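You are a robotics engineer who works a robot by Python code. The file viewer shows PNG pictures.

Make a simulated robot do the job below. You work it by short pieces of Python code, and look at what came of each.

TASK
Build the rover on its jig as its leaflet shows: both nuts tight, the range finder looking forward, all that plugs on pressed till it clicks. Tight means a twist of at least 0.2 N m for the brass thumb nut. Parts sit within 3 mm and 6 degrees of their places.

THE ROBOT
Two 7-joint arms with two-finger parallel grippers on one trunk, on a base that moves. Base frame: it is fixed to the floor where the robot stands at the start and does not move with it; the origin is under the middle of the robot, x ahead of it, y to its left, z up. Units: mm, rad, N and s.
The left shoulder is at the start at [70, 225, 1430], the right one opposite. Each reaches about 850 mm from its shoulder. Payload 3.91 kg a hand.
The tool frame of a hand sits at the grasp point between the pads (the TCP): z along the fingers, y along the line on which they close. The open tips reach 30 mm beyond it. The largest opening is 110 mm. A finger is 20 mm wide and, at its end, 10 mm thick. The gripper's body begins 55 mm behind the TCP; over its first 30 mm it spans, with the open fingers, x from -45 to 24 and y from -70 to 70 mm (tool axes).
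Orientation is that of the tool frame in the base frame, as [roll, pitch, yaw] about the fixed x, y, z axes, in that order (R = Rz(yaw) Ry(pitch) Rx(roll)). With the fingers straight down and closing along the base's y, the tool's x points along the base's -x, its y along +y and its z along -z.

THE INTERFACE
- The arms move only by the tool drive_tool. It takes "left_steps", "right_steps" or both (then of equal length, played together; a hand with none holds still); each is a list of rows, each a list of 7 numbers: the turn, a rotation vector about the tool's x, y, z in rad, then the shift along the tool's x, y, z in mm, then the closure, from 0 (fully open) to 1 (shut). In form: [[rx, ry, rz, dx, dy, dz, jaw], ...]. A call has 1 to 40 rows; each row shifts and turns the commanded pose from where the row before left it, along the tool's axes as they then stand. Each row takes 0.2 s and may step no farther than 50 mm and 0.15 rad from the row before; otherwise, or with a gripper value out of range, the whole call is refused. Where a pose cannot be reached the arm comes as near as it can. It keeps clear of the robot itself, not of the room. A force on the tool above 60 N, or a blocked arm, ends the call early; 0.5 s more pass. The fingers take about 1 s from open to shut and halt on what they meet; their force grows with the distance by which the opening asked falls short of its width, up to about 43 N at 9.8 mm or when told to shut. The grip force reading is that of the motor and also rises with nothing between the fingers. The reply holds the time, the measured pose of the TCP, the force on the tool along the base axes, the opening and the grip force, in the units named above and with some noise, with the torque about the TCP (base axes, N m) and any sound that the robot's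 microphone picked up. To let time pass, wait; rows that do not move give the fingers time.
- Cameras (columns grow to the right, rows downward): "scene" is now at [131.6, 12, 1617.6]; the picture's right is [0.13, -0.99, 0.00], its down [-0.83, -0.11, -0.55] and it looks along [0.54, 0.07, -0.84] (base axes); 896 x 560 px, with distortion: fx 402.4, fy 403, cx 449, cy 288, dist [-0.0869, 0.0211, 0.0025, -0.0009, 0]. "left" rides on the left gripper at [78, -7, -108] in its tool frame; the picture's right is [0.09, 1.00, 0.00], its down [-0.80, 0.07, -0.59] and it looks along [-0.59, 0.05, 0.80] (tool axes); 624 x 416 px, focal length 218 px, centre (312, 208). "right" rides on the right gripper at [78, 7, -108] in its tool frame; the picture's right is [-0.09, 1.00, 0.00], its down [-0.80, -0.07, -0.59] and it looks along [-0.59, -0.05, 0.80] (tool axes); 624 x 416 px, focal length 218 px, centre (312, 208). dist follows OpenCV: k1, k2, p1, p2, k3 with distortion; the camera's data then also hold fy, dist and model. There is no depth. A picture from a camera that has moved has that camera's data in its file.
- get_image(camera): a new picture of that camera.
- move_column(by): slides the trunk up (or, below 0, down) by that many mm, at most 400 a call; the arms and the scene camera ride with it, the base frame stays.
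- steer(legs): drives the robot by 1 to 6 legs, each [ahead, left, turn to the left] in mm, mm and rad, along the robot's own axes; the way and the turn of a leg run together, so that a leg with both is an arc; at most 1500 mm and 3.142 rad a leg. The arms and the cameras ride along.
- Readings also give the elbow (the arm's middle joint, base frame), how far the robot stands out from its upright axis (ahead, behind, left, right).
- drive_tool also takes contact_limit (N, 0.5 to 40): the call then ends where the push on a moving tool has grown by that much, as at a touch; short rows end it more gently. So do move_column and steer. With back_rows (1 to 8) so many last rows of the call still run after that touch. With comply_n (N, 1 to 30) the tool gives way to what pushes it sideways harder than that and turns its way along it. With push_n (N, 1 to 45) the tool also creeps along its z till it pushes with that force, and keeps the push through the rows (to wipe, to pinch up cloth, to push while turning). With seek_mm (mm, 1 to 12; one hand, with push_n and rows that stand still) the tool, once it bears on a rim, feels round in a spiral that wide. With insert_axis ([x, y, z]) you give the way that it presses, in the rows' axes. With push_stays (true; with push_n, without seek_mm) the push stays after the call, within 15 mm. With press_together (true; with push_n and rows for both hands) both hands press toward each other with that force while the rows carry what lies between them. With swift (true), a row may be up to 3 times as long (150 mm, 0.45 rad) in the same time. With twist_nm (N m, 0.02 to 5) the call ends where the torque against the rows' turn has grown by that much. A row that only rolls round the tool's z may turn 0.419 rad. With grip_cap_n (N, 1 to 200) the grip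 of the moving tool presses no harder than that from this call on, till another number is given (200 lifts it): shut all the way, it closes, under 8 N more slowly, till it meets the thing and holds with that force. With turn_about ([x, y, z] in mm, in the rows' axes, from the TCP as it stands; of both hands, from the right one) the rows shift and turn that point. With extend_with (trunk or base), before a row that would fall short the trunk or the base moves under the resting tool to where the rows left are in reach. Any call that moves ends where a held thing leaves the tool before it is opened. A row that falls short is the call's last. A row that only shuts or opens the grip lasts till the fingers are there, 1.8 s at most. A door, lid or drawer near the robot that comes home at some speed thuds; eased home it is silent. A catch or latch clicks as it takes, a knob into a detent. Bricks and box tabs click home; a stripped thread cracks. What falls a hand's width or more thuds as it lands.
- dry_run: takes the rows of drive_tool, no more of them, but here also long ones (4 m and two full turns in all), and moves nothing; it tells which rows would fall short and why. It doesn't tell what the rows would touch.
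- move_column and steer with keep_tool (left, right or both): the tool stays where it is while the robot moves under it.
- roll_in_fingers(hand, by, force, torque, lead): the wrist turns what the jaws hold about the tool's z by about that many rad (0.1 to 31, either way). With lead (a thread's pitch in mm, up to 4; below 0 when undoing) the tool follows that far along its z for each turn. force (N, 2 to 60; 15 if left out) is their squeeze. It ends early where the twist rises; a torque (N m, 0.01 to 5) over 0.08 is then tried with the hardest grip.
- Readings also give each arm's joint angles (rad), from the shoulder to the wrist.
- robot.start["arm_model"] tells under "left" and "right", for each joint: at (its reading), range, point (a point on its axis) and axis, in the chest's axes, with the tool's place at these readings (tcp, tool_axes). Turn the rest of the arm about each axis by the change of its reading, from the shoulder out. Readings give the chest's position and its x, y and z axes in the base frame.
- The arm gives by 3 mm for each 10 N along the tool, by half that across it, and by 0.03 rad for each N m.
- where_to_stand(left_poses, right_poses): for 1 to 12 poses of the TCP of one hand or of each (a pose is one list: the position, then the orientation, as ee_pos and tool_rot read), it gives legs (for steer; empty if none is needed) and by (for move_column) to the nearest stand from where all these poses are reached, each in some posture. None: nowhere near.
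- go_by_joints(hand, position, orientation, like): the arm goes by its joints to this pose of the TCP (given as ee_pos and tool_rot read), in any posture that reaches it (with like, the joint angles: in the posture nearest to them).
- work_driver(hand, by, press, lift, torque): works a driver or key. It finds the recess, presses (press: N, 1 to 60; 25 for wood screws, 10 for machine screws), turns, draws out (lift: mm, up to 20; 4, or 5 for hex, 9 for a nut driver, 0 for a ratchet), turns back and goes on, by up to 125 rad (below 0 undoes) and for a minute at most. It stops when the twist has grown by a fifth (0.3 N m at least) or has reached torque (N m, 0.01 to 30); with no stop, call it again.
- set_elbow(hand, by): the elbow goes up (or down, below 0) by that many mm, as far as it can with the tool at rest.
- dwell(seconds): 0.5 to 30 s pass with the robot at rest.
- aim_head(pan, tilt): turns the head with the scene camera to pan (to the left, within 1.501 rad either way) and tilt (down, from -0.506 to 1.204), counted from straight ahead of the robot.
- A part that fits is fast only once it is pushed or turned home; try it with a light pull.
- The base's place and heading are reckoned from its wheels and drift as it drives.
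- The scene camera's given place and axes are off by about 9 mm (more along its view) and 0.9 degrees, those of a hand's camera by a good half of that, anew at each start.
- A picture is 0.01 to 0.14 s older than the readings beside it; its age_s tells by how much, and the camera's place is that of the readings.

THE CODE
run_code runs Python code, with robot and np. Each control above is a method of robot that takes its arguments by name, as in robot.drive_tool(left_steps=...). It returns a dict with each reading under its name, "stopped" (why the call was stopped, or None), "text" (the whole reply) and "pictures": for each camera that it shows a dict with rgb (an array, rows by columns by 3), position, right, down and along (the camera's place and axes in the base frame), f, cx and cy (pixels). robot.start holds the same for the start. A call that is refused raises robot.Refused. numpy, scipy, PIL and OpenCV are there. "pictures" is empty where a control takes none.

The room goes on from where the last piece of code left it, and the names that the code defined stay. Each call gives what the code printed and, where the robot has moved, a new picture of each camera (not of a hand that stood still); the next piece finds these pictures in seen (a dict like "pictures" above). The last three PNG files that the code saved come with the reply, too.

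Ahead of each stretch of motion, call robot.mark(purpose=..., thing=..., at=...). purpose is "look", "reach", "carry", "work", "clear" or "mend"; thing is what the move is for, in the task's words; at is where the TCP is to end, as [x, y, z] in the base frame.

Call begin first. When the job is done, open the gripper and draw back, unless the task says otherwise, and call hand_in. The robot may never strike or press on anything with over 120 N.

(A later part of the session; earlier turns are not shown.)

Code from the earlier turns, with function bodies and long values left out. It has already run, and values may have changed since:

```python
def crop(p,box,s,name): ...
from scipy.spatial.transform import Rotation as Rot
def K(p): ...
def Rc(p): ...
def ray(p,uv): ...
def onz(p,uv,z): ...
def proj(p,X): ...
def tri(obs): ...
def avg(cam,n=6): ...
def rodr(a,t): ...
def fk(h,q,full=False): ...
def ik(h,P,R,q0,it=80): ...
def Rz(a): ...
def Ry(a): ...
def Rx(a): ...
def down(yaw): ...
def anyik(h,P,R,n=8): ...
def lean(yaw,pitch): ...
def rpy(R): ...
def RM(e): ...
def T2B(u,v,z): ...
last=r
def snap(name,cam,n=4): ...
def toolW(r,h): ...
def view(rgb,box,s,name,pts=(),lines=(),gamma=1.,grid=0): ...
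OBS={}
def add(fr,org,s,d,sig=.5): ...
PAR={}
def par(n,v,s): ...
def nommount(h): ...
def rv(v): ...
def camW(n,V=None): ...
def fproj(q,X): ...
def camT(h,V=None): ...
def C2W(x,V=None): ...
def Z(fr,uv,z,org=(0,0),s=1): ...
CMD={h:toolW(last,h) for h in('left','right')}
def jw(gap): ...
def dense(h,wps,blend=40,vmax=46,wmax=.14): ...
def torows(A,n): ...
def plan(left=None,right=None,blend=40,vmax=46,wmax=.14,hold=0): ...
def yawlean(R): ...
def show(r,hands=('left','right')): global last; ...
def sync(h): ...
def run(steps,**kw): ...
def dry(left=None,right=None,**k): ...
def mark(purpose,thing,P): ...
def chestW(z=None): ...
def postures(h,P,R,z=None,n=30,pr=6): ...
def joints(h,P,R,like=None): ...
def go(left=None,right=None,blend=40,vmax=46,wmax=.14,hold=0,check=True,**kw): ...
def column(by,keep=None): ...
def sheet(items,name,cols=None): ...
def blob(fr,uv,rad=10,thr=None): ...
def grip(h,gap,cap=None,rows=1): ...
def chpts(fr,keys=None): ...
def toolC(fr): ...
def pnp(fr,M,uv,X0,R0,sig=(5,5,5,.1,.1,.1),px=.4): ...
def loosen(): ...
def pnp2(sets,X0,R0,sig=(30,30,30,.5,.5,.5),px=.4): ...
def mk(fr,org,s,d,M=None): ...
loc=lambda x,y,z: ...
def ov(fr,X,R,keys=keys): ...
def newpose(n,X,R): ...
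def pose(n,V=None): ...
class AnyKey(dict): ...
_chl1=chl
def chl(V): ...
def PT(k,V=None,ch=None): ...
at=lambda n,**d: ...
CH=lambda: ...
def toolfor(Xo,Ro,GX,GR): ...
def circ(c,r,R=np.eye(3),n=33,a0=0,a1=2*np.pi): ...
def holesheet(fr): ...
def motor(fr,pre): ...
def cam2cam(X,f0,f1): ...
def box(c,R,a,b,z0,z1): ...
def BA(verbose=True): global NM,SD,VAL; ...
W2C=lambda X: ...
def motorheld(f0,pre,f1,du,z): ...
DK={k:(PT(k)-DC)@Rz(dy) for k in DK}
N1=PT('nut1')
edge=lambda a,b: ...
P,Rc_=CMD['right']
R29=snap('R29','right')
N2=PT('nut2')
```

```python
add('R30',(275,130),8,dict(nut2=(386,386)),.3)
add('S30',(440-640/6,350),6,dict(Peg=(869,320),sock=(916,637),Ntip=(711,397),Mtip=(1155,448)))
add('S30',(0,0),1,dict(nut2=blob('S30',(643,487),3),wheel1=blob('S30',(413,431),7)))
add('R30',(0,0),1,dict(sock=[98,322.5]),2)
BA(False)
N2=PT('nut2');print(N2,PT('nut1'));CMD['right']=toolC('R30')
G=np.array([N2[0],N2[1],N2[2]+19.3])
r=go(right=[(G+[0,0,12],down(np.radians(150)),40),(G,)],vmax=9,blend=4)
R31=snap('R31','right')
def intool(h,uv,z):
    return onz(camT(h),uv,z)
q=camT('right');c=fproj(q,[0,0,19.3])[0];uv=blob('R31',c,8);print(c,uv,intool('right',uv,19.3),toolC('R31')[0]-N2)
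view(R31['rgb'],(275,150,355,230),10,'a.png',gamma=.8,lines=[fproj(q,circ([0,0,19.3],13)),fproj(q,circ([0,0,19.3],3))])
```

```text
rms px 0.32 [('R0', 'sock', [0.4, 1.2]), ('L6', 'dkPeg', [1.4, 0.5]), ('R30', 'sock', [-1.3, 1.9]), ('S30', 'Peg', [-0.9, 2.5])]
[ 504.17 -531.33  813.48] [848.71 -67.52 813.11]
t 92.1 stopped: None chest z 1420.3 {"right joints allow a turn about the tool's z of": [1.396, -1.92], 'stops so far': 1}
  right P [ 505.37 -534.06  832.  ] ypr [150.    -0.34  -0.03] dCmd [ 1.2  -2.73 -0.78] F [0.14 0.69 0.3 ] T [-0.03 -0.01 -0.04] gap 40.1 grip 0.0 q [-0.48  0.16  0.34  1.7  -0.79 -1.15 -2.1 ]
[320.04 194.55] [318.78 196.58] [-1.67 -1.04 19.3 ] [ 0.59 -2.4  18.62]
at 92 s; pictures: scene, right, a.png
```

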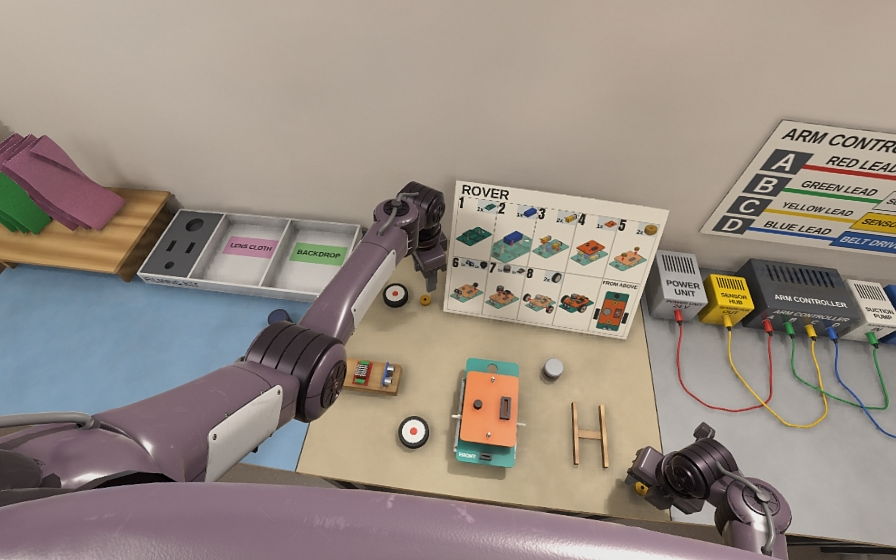

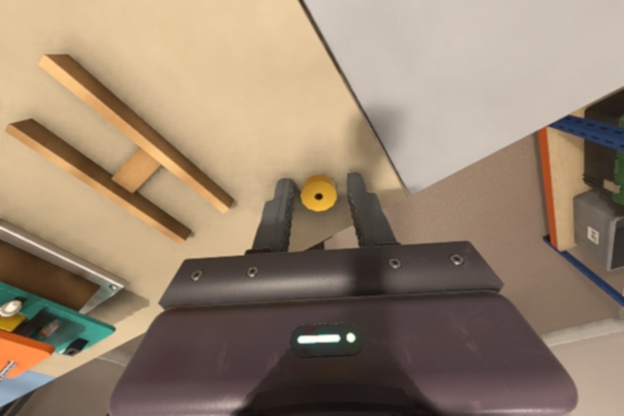

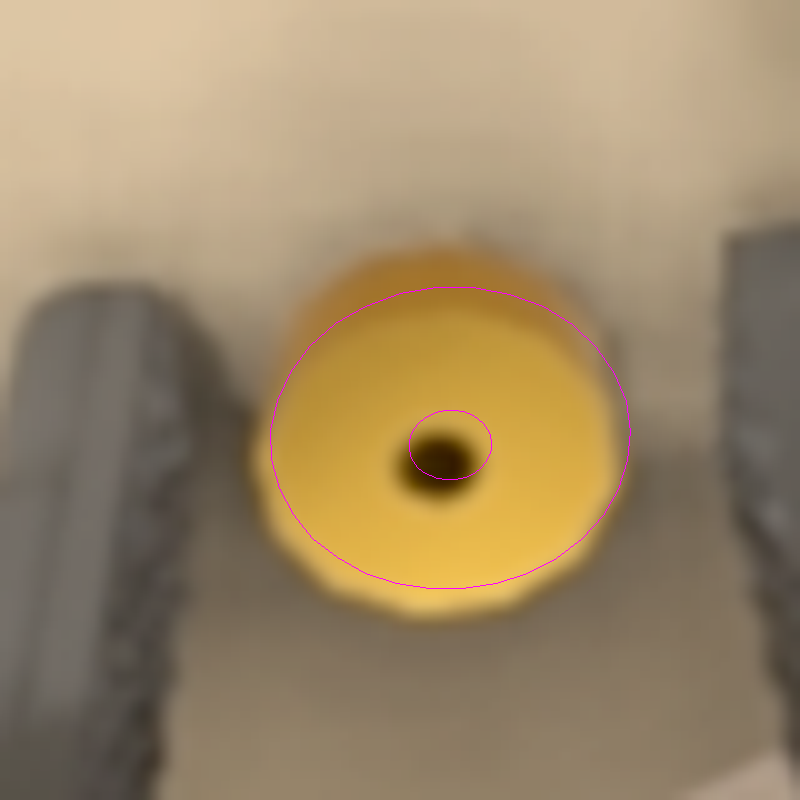

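```python
def retri():
    ch=chl(VAL);by={}
    for (f,k),(uv,s) in OBS.items():
        if k not in ch: by.setdefault(k,[]).append((camW(f),uv))
    for k,o in by.items():
        if len(o)>1:
            X,_=tri(o)
            if 780<X[2]<1100:
                for a,x in zip('xyz',X): par(k+'.'+a,x,200);PAR[k+'.'+a][0]=x
_BA=BA
def BA(verbose=False): retri();_BA(verbose)
run({'right_steps':[[0,0,0,-1.2,-1.0,-.6,jw(36)],[0,0,0,0,0,0,1.]]},grip_cap_n=25)
R32=snap('R32','right');uv=blob('R32',c,8);print(uv,intool('right',uv,19.2))
assert 22<last['right_finger_gap']<28
TF=PT('tipF');P=CMD['right'][0];CMD['right']=(toolC('R32')[0],CMD['right'][1])
mark('carry','brass thumb nut',TF+[0,0,32])
r=go(right=[(P+[3,15,45],),([535,-370,935],),(TF+[0,-10,58],down(np.radians(170))),(TF+[0,0,43],)],blend=20)
R33=snap('R33','right')
view(R33['rgb'],(230,70,430,250),6,'a.png',gamma=.8,pts=chpts('R33',['tipF','tipR','Peg','SFR','SFL','SRL','SRR']),lines=[fproj(q,circ([0,0,19.3],13)),fproj(q,circ([0,0,19.3],3))])
```

```text
t 93.5 stopped: None chest z 1420.3 {"right joints allow a turn about the tool's z of": [1.396, -1.92], 'stops so far': 1}
  right P [ 503.92 -531.31  832.9 ] ypr [150.4   -0.11   0.03] dCmd [ 0.29 -1.44 -0.48] F [-0.69  0.14  0.2 ] T [-0.03 -0.01  0.02] gap 23.1 grip 23.1 q [-0.48  0.16  0.35  1.7  -0.81 -1.16 -2.1 ]
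[319.91 194.21] [ 0.37 -0.07 19.2 ]
t 96.0 stopped: None chest z 1420.0 {"right joints allow a turn about the tool's z of": [6.283, -1.745], 'stops so far': 1}
  right P [ 545.56 -234.68  925.5 ] ypr [170.11  -0.29   0.15] dCmd [-2.12  0.33 -1.11] F [-0.87  0.84 -1.7 ] T [ 0.05 -0.01  0.  ] gap 23.1 grip 23.2 q [-0.21  0.07 -0.45  1.83 -0.81 -1.61 -1.7 ]
at 96 s; pictures: scene, right, a.png
```

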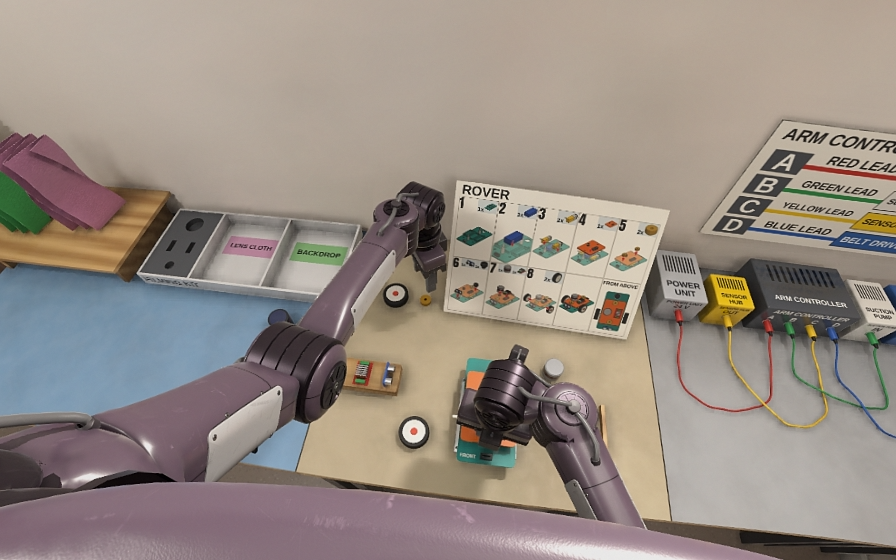

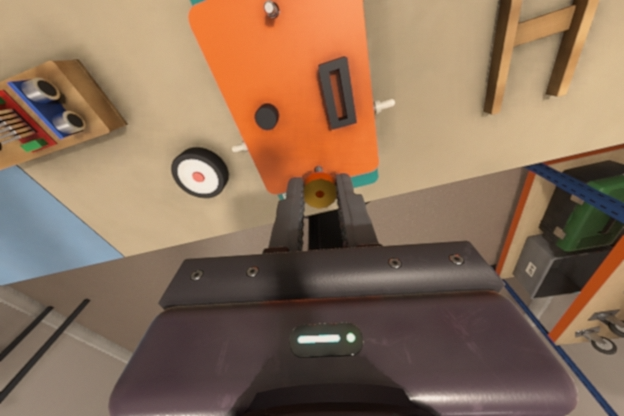

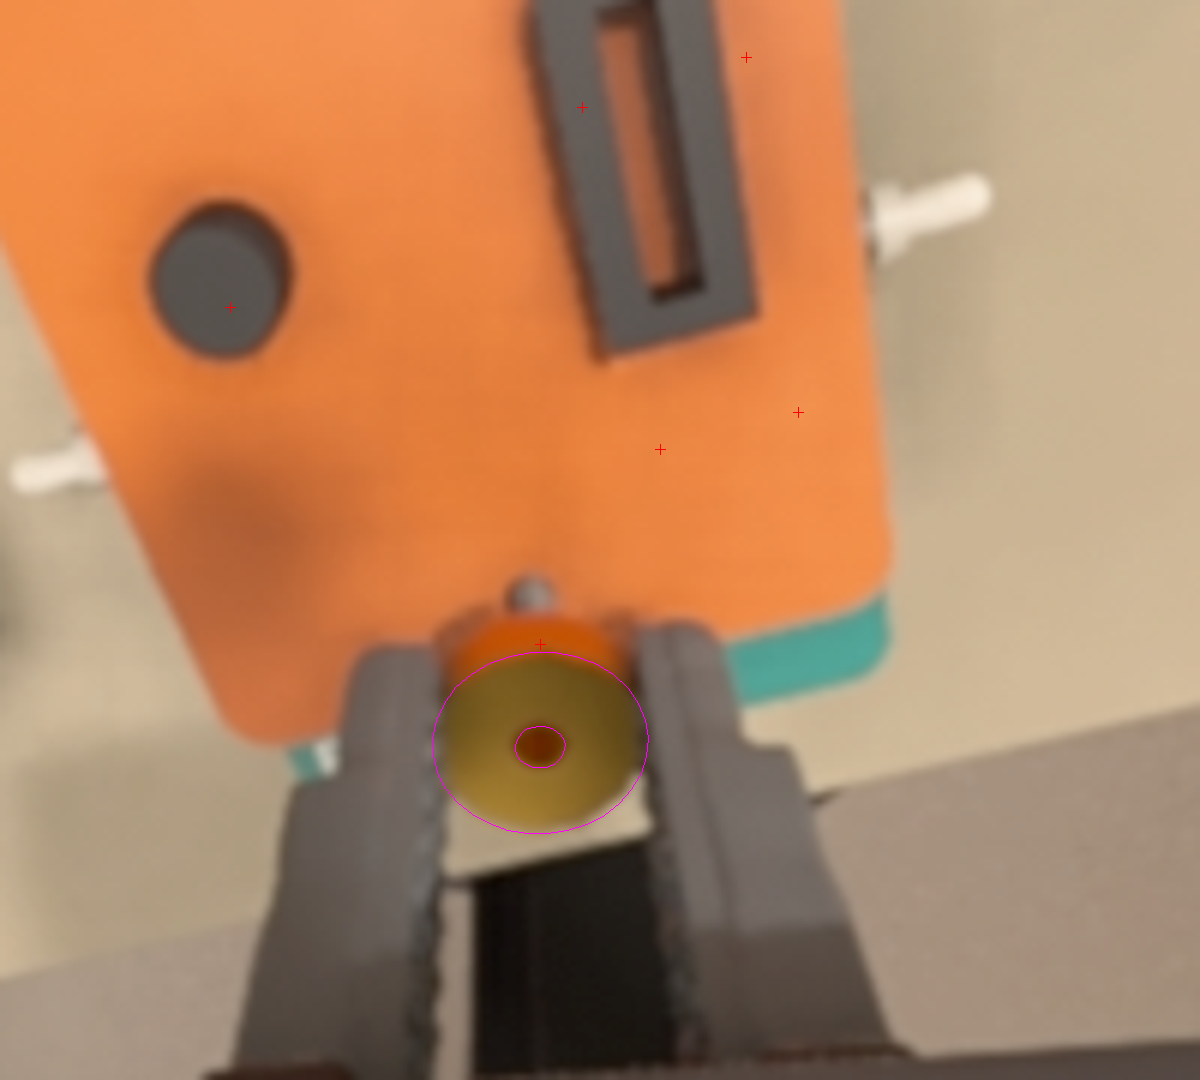

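```python
DKM=dict(HF=(-52,0,0),HR=(52,0,0),Peg=(0,23.5,10.5),SFR=(-19.7,-35.5,10),SFL=(-19.7,-18.4,10),SRL=(19.8,-18.4,10),SRR=(19.8,-35.5,10),TFR=(-14.8,-30,10),TFL=(-14.8,-23.9,10),TRL=(15,-23.9,10),TRR=(15,-30,10))
def chl(V):
    d=AnyKey(_chl1(V));d.update(DKM);return d
for (f,k) in list(OBS):
    if k in DKM: OBS[(f,k+'@d')]=OBS.pop((f,k))
for n in list(PAR):
    if n[:-2] in DKM and n[-2]=='.': del PAR[n]
del OBS[('R30','sock')]
newpose('d',C2W([0,0,27]),Rz(VAL['cyaw']))
for n,s_ in dict(x0=.7,x1=.7,x2=1.5,a0=.003,a1=.003,a2=.01).items(): PAR['@d'+n][2]=s_
add('R33',(230,70),6,dict(at('d',Peg=(216,293),SFR=(759,318),SFL=(608,362),TFL=(653,305),TFR=(706,290),HF=(532,595)),Mtip=(990,194),Ntip=(12,477)),.4)
add('R33',(0,0),1,dict(wheel1=blob('R33',(198,177),12)+[-.1,.3]))
add('R28',(200,10),4.8,at('d',Peg=(406,893),SRL=(677,746),SRR=(804,737),SFR=(789,961),SFL=(684,968),HR=(530,502)),.4)
BA()
print(W2C(pose('d')[0]),np.degrees(Rot.from_matrix(pose('d')[1]).as_euler('ZYX')),W2C(PT('Mtip')),W2C(PT('Ntip')))
Pt,Rt=toolC('R33');print(Pt+Rt@[.3,0,32]-PT('tipF'),yawlean(Rt))
view(R33['rgb'],(230,0,400,140),7,'a.png',gamma=.8,pts=chpts('R33',['tipF','tipR']+[k+'@d' for k in DKM]))
```

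```text
rms px 0.31 [('R0', 'sock', [0.3, 1.3]), ('L6', 'dkPeg', [1.4, 0.4])]
[ 1.03  0.24 28.33] [ 0.49 -0.03 -0.01] [-19.74 -69.33  11.77] [-19.71  70.09  10.74]
[-0.96  0.7   9.06] [170.16  -0.28   0.09]
at 96 s; pictures: a.png
```

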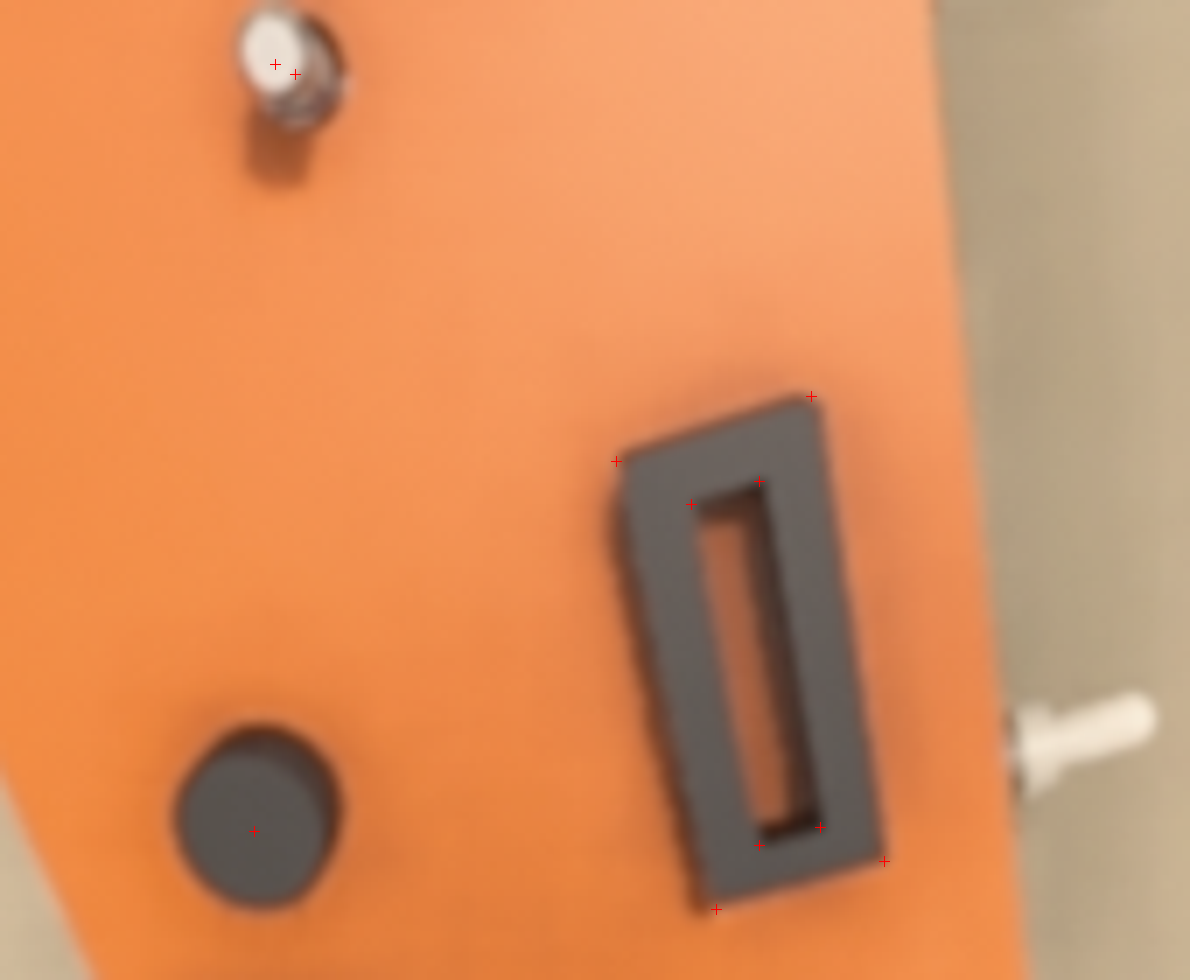

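```python
add('R33',(230,0),7,dict(at('d',SRL=(617,457),SRR=(817,390),TRL=(690,505),TRR=(766,479)),tipR=(272,52)),.45)
e=np.array([-1.6,.55,9.06]);P,Rc_=CMD['right'];z33=toolW(last,'right')[0][2]
r=go(right=[(P-[e[0],e[1],2],),(P-e-[0,0,6],)],vmax=1.6,blend=0,contact_limit=3.5)
R34=snap('R34','right')
view(R34['rgb'],(230,70,430,250),6,'a.png',gamma=.8,pts=chpts('R34',['tipF','tipR']+[k+'@d' for k in DKM]),lines=[fproj(q,circ([0,0,19.3],13)),fproj(q,circ([0,0,19.3],3))])
Pt,Rt=toolC('R34');print(Pt+Rt@[.3,0,32]-PT('tipF'),yawlean(Rt))
```

```text
t 99.3 stopped: None chest z 1420.0 {"right joints allow a turn about the tool's z of": [6.283, -1.92], 'stops so far': 1}
  right P [ 547.55 -237.41  911.  ] ypr [170.11  -0.29   0.15] dCmd [-1.73 -1.86 -0.55] F [-0.06  1.3  -1.  ] T [0.1  0.02 0.  ] gap 23.1 grip 23.2 q [-0.18  0.11 -0.48  1.78 -0.8  -1.56 -1.67]
[ 0.95 -0.18 -5.84] [170.09  -0.3    0.1 ]
at 99 s; pictures: scene, right, a.png
```

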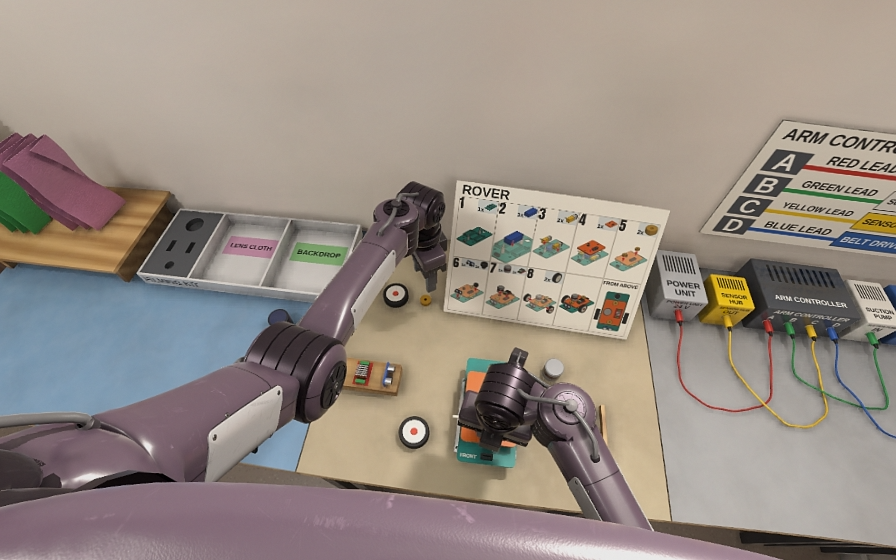

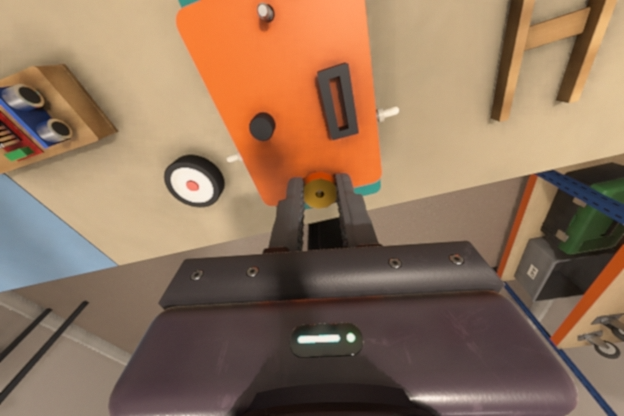

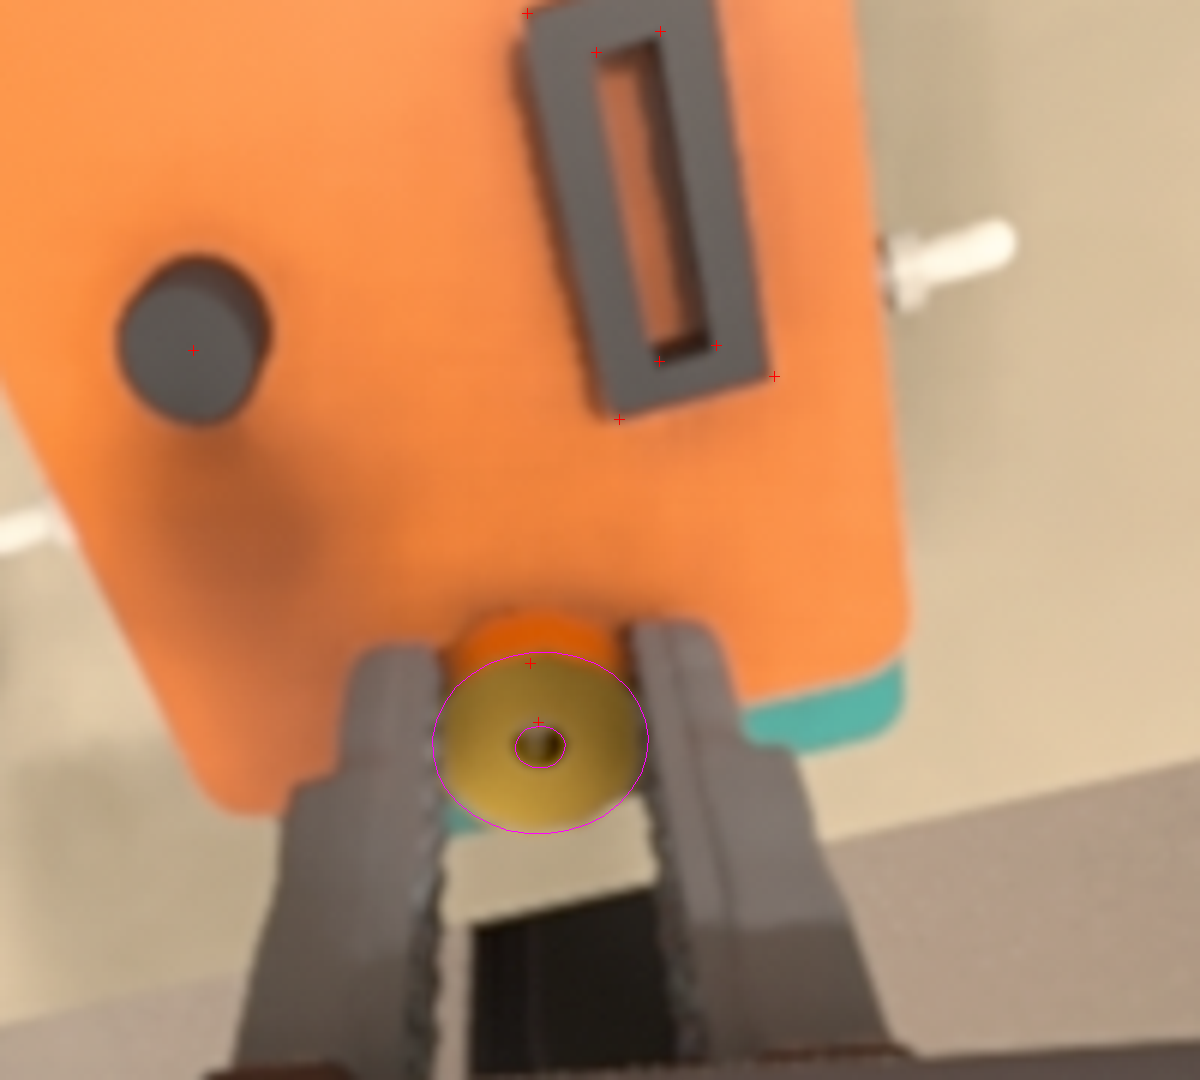

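```python
P,Rc_=CMD['right']
r=go(right=[(P+[0,.2,-8],)],vmax=1.0,blend=0,contact_limit=4)
R35=snap('R35','right')
view(R35['rgb'],(230,70,430,250),6,'a.png',gamma=.8,pts=chpts('R35',['tipF','tipR']+[k+'@d' for k in DKM]),lines=[fproj(q,circ([0,0,19.3],13)),fproj(q,circ([0,0,19.3],3))])
Pt,Rt=toolC('R35');print(Pt+Rt@[.3,0,32]-PT('tipF'),yawlean(Rt))
```

```text
t 100.5 stopped: stopped in row 4 (right hand): the force on the tool changed by as much as was asked; the commanded pose now lies on the row's line, as far along as the tool got chest z 1420.5 {"right joints allow a turn about the tool's z of": [6.283, -1.92], 'stops so far': 1, 'stopped in row 4 (right hand)': "the force on the tool changed by as much as was asked; the commanded pose now lies on the row's line, as far along as the tool got"}
  right P [ 547.61 -234.88  908.6 ] ypr [170.11  -0.46   0.15] dCmd [-1.67  0.47  5.05] F [ 2.22  1.43 -1.6 ] T [ 0.07 -0.02  0.  ] gap 23.1 grip 23.0 q [-0.18  0.12 -0.48  1.78 -0.8  -1.55 -1.67]
[ 0.06 -0.48 -7.53] [170.12  -0.45   0.11]
at 101 s; pictures: scene, a.png
```

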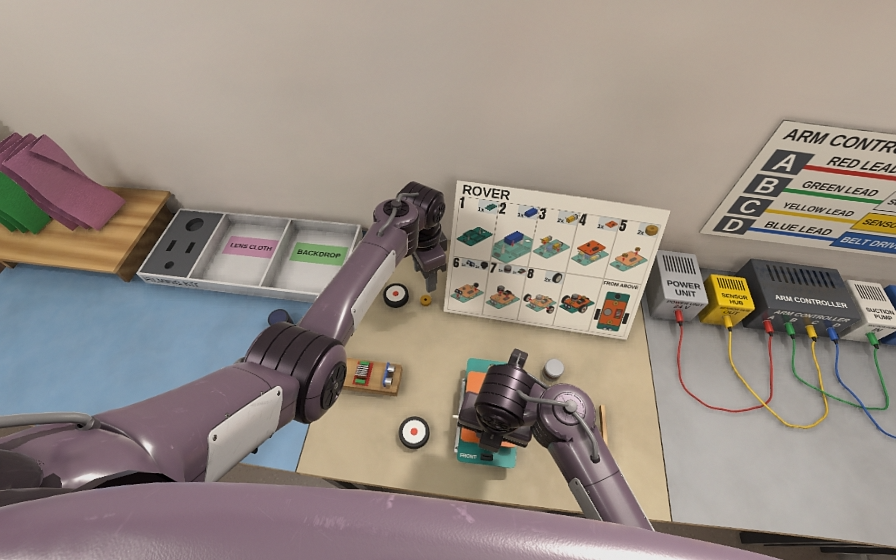

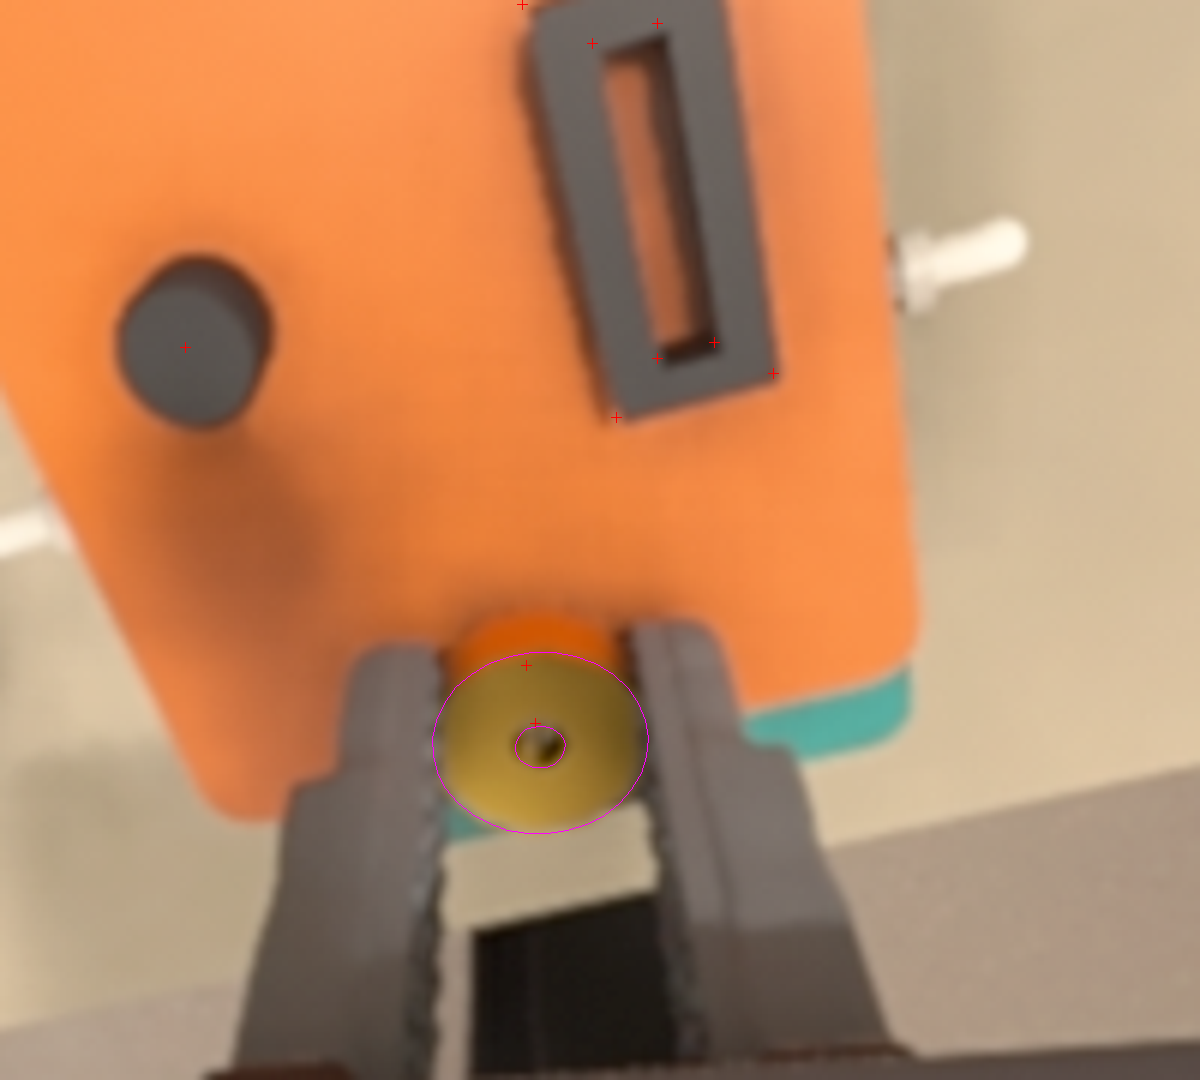

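```python
mark('work','brass thumb nut',CMD['right'][0]-[0,0,4])
r=robot.roll_in_fingers(hand='right',by=12.6,force=15,torque=.33,lead=.8);show(r,['right']);sync('right')
R36=snap('R36','right');S36=snap('S36','scene')
view(R36['rgb'],(230,70,430,250),6,'a.png',gamma=.8,pts=chpts('R36',['tipF','tipR']+[k+'@d' for k in DKM]),lines=[fproj(q,circ([0,0,19.3],13)),fproj(q,circ([0,0,19.3],3))])
Pt,Rt=toolC('R36');print(Pt+Rt@[.3,0,32]-PT('tipF'),yawlean(Rt))
```

```text
t 128.8 stopped: None chest z 1420.2 {'left_mean force': [0.26, 0.07, -0.13], 'right_mean force': [-0.49, 0.11, -0.83], 'stops so far': 1, 'fingers rolled': 12.601, 'strokes': 5}
  right P [ 549.13 -236.28  907.1 ] ypr [-13.06   0.23  -0.44] dCmd [ 1.52 -1.4  -1.5 ] F [-0.05 -0.73  0.4 ] T [ 0.01 -0.   -0.03] gap 37.4 grip 0.1 q [-0.18  0.17 -0.75  1.8   0.44 -1.56  0.56]
[ 0.29 -0.93 -7.58] [-13.1    0.12  -0.54]
at 129 s; pictures: scene, right, a.png
```

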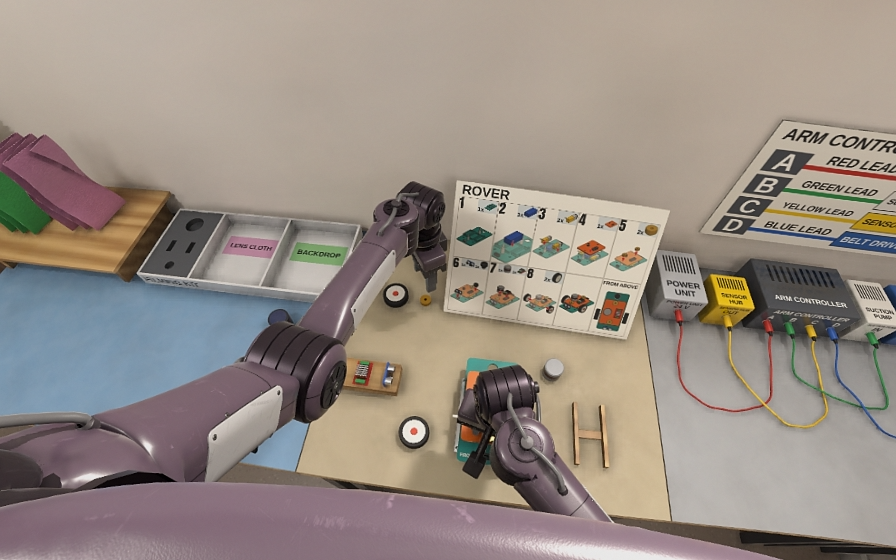

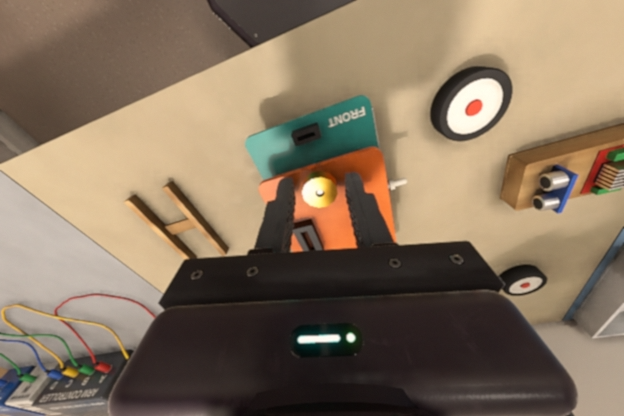

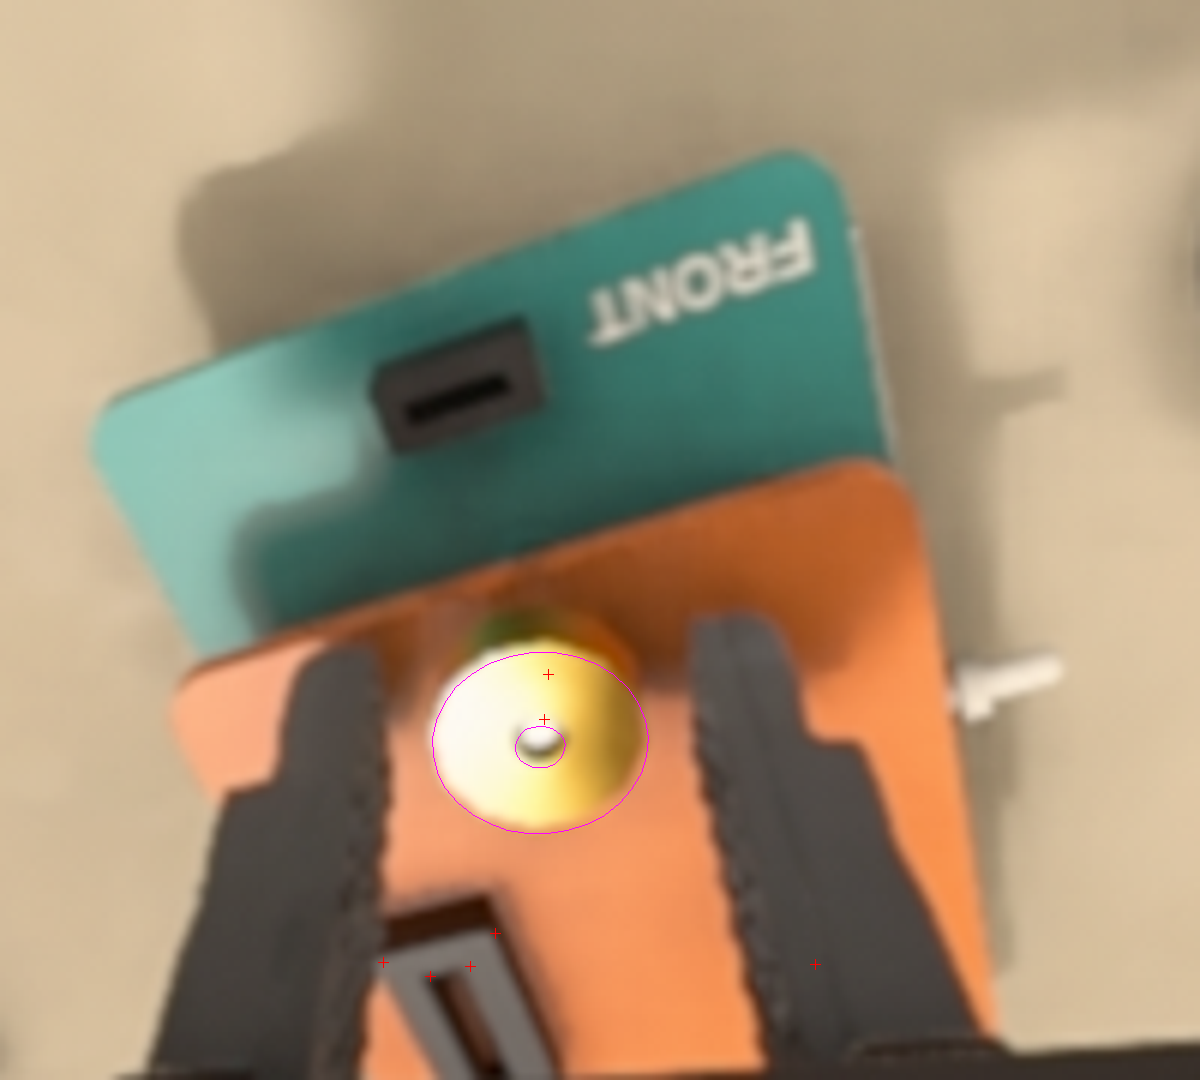

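```python
r=robot.roll_in_fingers(hand='right',by=22,force=15,torque=.33,lead=1.0);show(r,['right']);sync('right')
R37=snap('R37','right');S37=snap('S37','scene')
view(R37['rgb'],(230,70,430,250),6,'a.png',gamma=.8,pts=chpts('R37',['tipF','tipR','sock']+[k+'@d' for k in DKM]),lines=[fproj(q,circ([0,0,19.3],13)),fproj(q,circ([0,0,19.3],3))])
Pt,Rt=toolC('R37');print(Pt+Rt@[.3,0,32]-PT('tipF'),yawlean(Rt));print(r['text'][-400:])
```

```text
t 176.1 stopped: the twist at the wrist rose to the torque asked for chest z 1420.1 {'left_mean force': [-0.21, -0.18, 0.36], 'right_mean force': [0.4, -0.26, 0.78], 'stops so far': 1, 'fingers rolled': 13.073, 'strokes': 8}
  right P [ 547.24 -235.92  906.5 ] ypr [12.43 -0.23 -0.72] dCmd [-1.89  0.36 -0.6 ] F [ 0.7   0.17 -1.3 ] T [ 0.01 -0.   -0.02] gap 37.1 grip 0.1 q [-0.2   0.17 -0.65  1.81 -0.04 -1.55  0.49]
[ 0.44 -0.53 -9.94] [12.59 -0.23 -0.63]
]
trunk travel left (down, up): [-915.0, 25.0]
robot x, y, heading: [289.8, -100.4, 0.357]
stands out: [674.0, 265.0, 285.0, 332.0]
chest position: [293.1, -101.1, 1420.1]
chest axes: [[0.9381, 0.3464, -0.0034], [-0.3464, 0.9381, 0.0], [0.0032, 0.0012, 1.0]]
head pan, tilt: [0.129, 0.988]
stops so far: 1
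fingers rolled: 13.073
strokes: 8
stopped: the twist at the wrist rose to the torque asked for
at 176 s; pictures: scene, right, a.png
```

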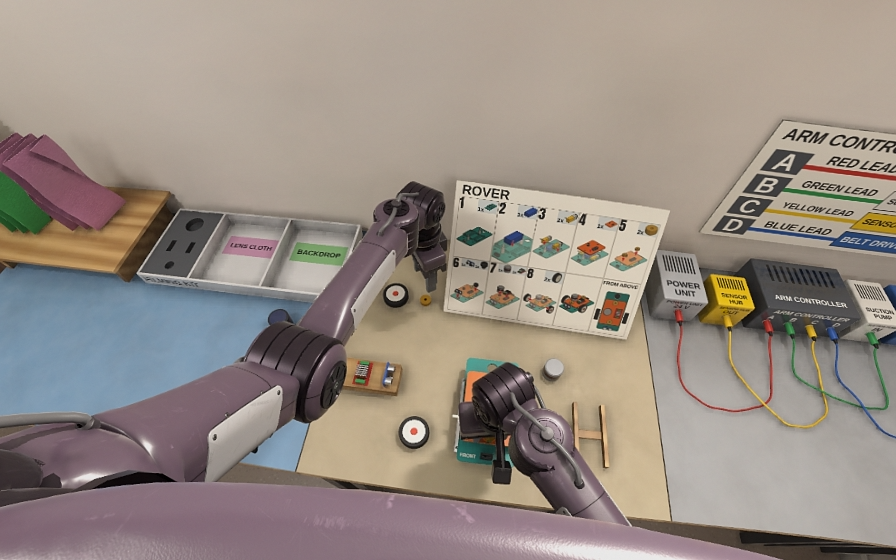

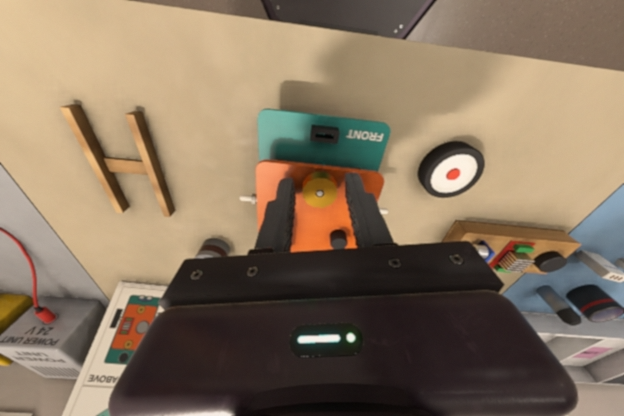

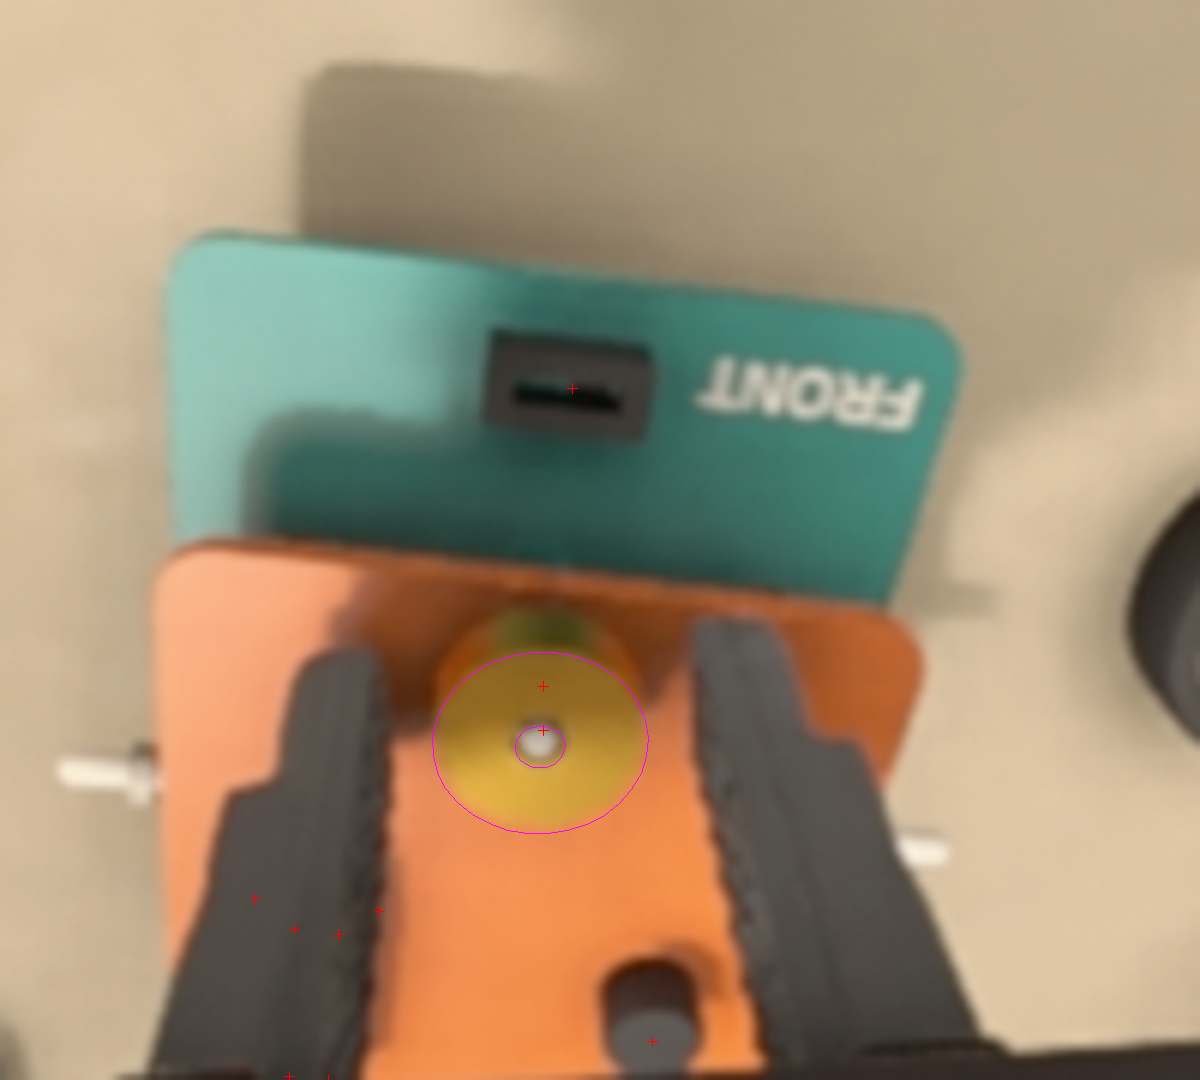

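```python
add('R37',(230,70),6,dict(sock=(568,395),Mtip=(57,770),Ntip=(948,854),tipF=(539,743)),.45);add('R37',(0,0),1,dict(wheel1=blob('R37',(453,173),13)+[.2,.3]))
add('R36',(230,70),6,dict(at('d',SFL=(498,929),TFL=(467,966),TFR=(424,979)),sock=(458,398),Ntip=(1063,665)),.45);add('R36',(0,0),1,dict(wheel1=blob('R36',(474,107),16)+[.3,.2]))
P,Rc_=CMD['right']
mark('clear','brass thumb nut',[660,-470,945])
r=go(right=[(P+[0,0,36],),([660,-470,945],down(.5),60)],blend=16)
mark('reach','brass thumb nut',[N1[0],N1[1],832.5])
column(-70)
L38=snap('L38','left')
view(L38['rgb'],(200,60,440,260),5,'a.png',gamma=.8,pts=chpts('L38',['nut1','wheel2','lfL']))
```

```text
t 178.3 stopped: None chest z 1420.1 {"right joints allow a turn about the tool's z of": [4.538, -2.618], 'stops so far': 1}
  right P [ 659.37 -468.24  947.6 ] ypr [28.59  0.11 -0.21] dCmd [-0.63  1.76  2.6 ] F [-0.46  0.49  0.  ] T [-0.05  0.01  0.  ] gap 59.6 grip 0.0 q [-0.08 -0.05  0.24  1.77 -0.32 -1.67 -0.41]
t 179.7 stopped: None chest z 1350.4 {'stops so far': 1}
  left P [849.88 -70.45 856.9 ] ypr [-55.24  -0.4   -0.15] dCmd [ 1.33 -2.94 -0.08] F [0.2  0.56 0.1 ] T [0.   0.01 0.  ] gap 49.9 grip 0.1 q [ 0.65 -0.09 -0.17  0.76 -0.19 -1.41 -0.6 ]
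  right P [ 659.63 -468.12  875.9 ] ypr [28.53  0.11 -0.26] dCmd [-0.37  1.88  0.9 ] F [-0.71  0.68  0.5 ] T [-0.03 -0.01 -0.03] gap 59.6 grip 0.0 q [-0.08 -0.05  0.24  1.77 -0.35 -1.67 -0.39]
at 180 s; pictures: scene, right, left, a.png
```

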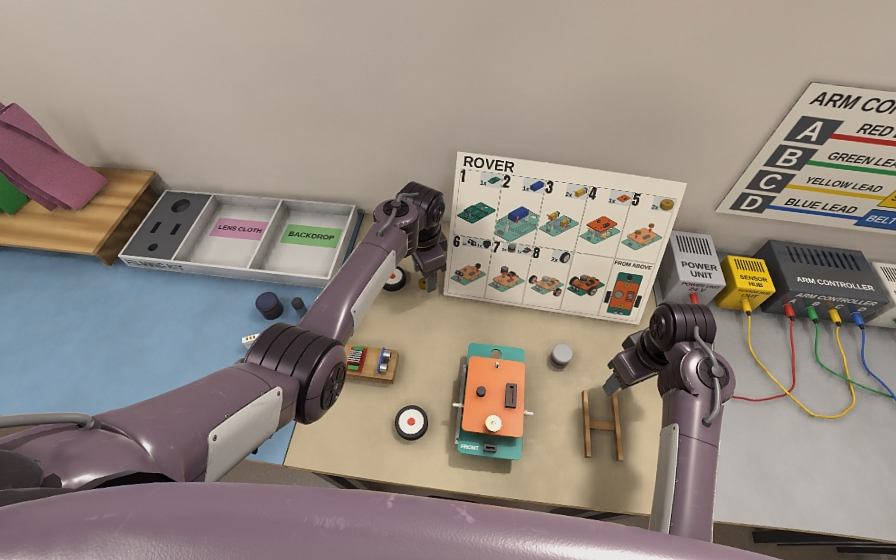

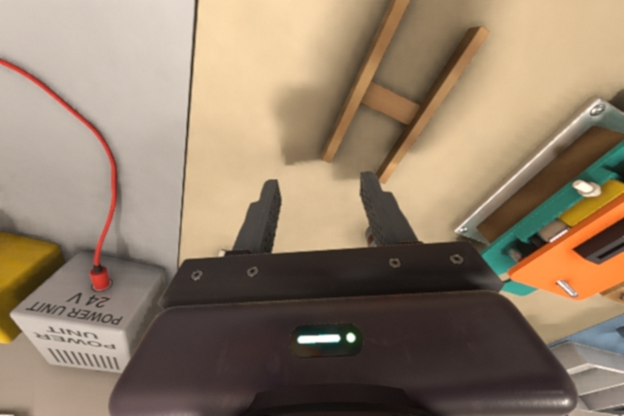

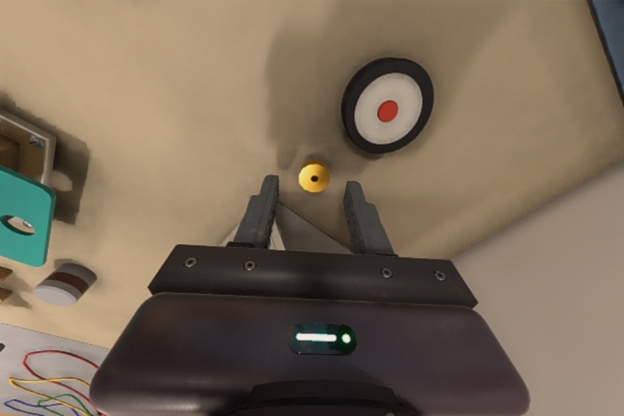

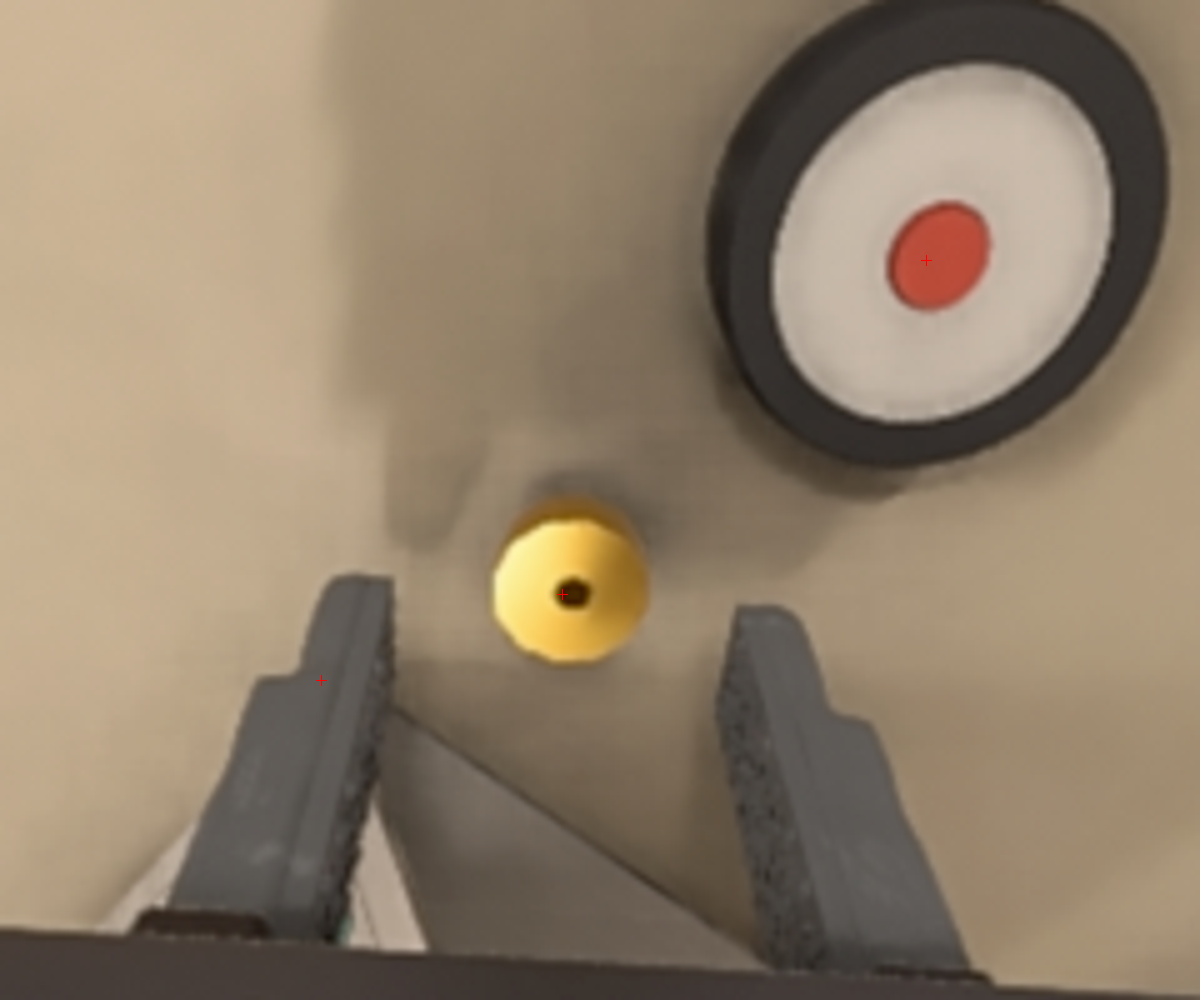

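```python
add('L38',(200,60),5,dict(nut1=(573,593),wheel2=(940,257)),.35)
add('L38',(0,0),1,dict(hole=blob('L38',(14,223),24,thr=70)),1.5)
BA();CMD['left']=toolC('L38');N1=PT('nut1');G=N1+[0,0,19.5];print(G-CMD['left'][0],intool('left',OBS[('L38','nut1')][0],CMD['left'][0][2]-N1[2]))
r=go(left=[(G+[0,0,12],down(np.radians(-55)),40),(G,)],vmax=5,blend=4,contact_limit=2.5)
L39=snap('L39','left')
q=camT('left');c=fproj(q,[0,0,19.5])[0];uv=blob('L39',c,8);print(c,uv,intool('left',uv,19.5),toolC('L39')[0]-N1)
view(L39['rgb'],(270,155,350,235),10,'a.png',gamma=.8,lines=[fproj(q,circ([0,0,19.5],13)),fproj(q,circ([0,0,19.5],3))])
```

```text
rms px 0.31 [('R0', 'sock', [0.4, 1.4]), ('L6', 'dkPeg', [1.4, 0.4]), ('R33', 'SFL@d', [1.1, -0.5]), ('R36', 'SFL@d', [-1.0, 0.8])]
[  0.63   2.59 -25.23] [ 1.48  2.06 44.73]
t 181.5 stopped: None chest z 1350.4 {"left joints allow a turn about the tool's z of": [2.967, -4.538], 'stops so far': 1}
  left P [849.04 -68.34 831.7 ] ypr [-55.19   0.17   0.09] dCmd [ 0.2  -0.78 -0.8 ] F [-0.3  -0.53  0.1 ] T [-0.01  0.   -0.05] gap 39.7 grip 0.0 q [ 0.69 -0.09 -0.17  0.63 -0.17 -1.31 -0.61]
[312.12 196.86] [312.75 195.68] [ 1.07  0.36 19.5 ] [ 1.94  0.22 18.06]
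at 181 s; pictures: scene, left, a.png
```

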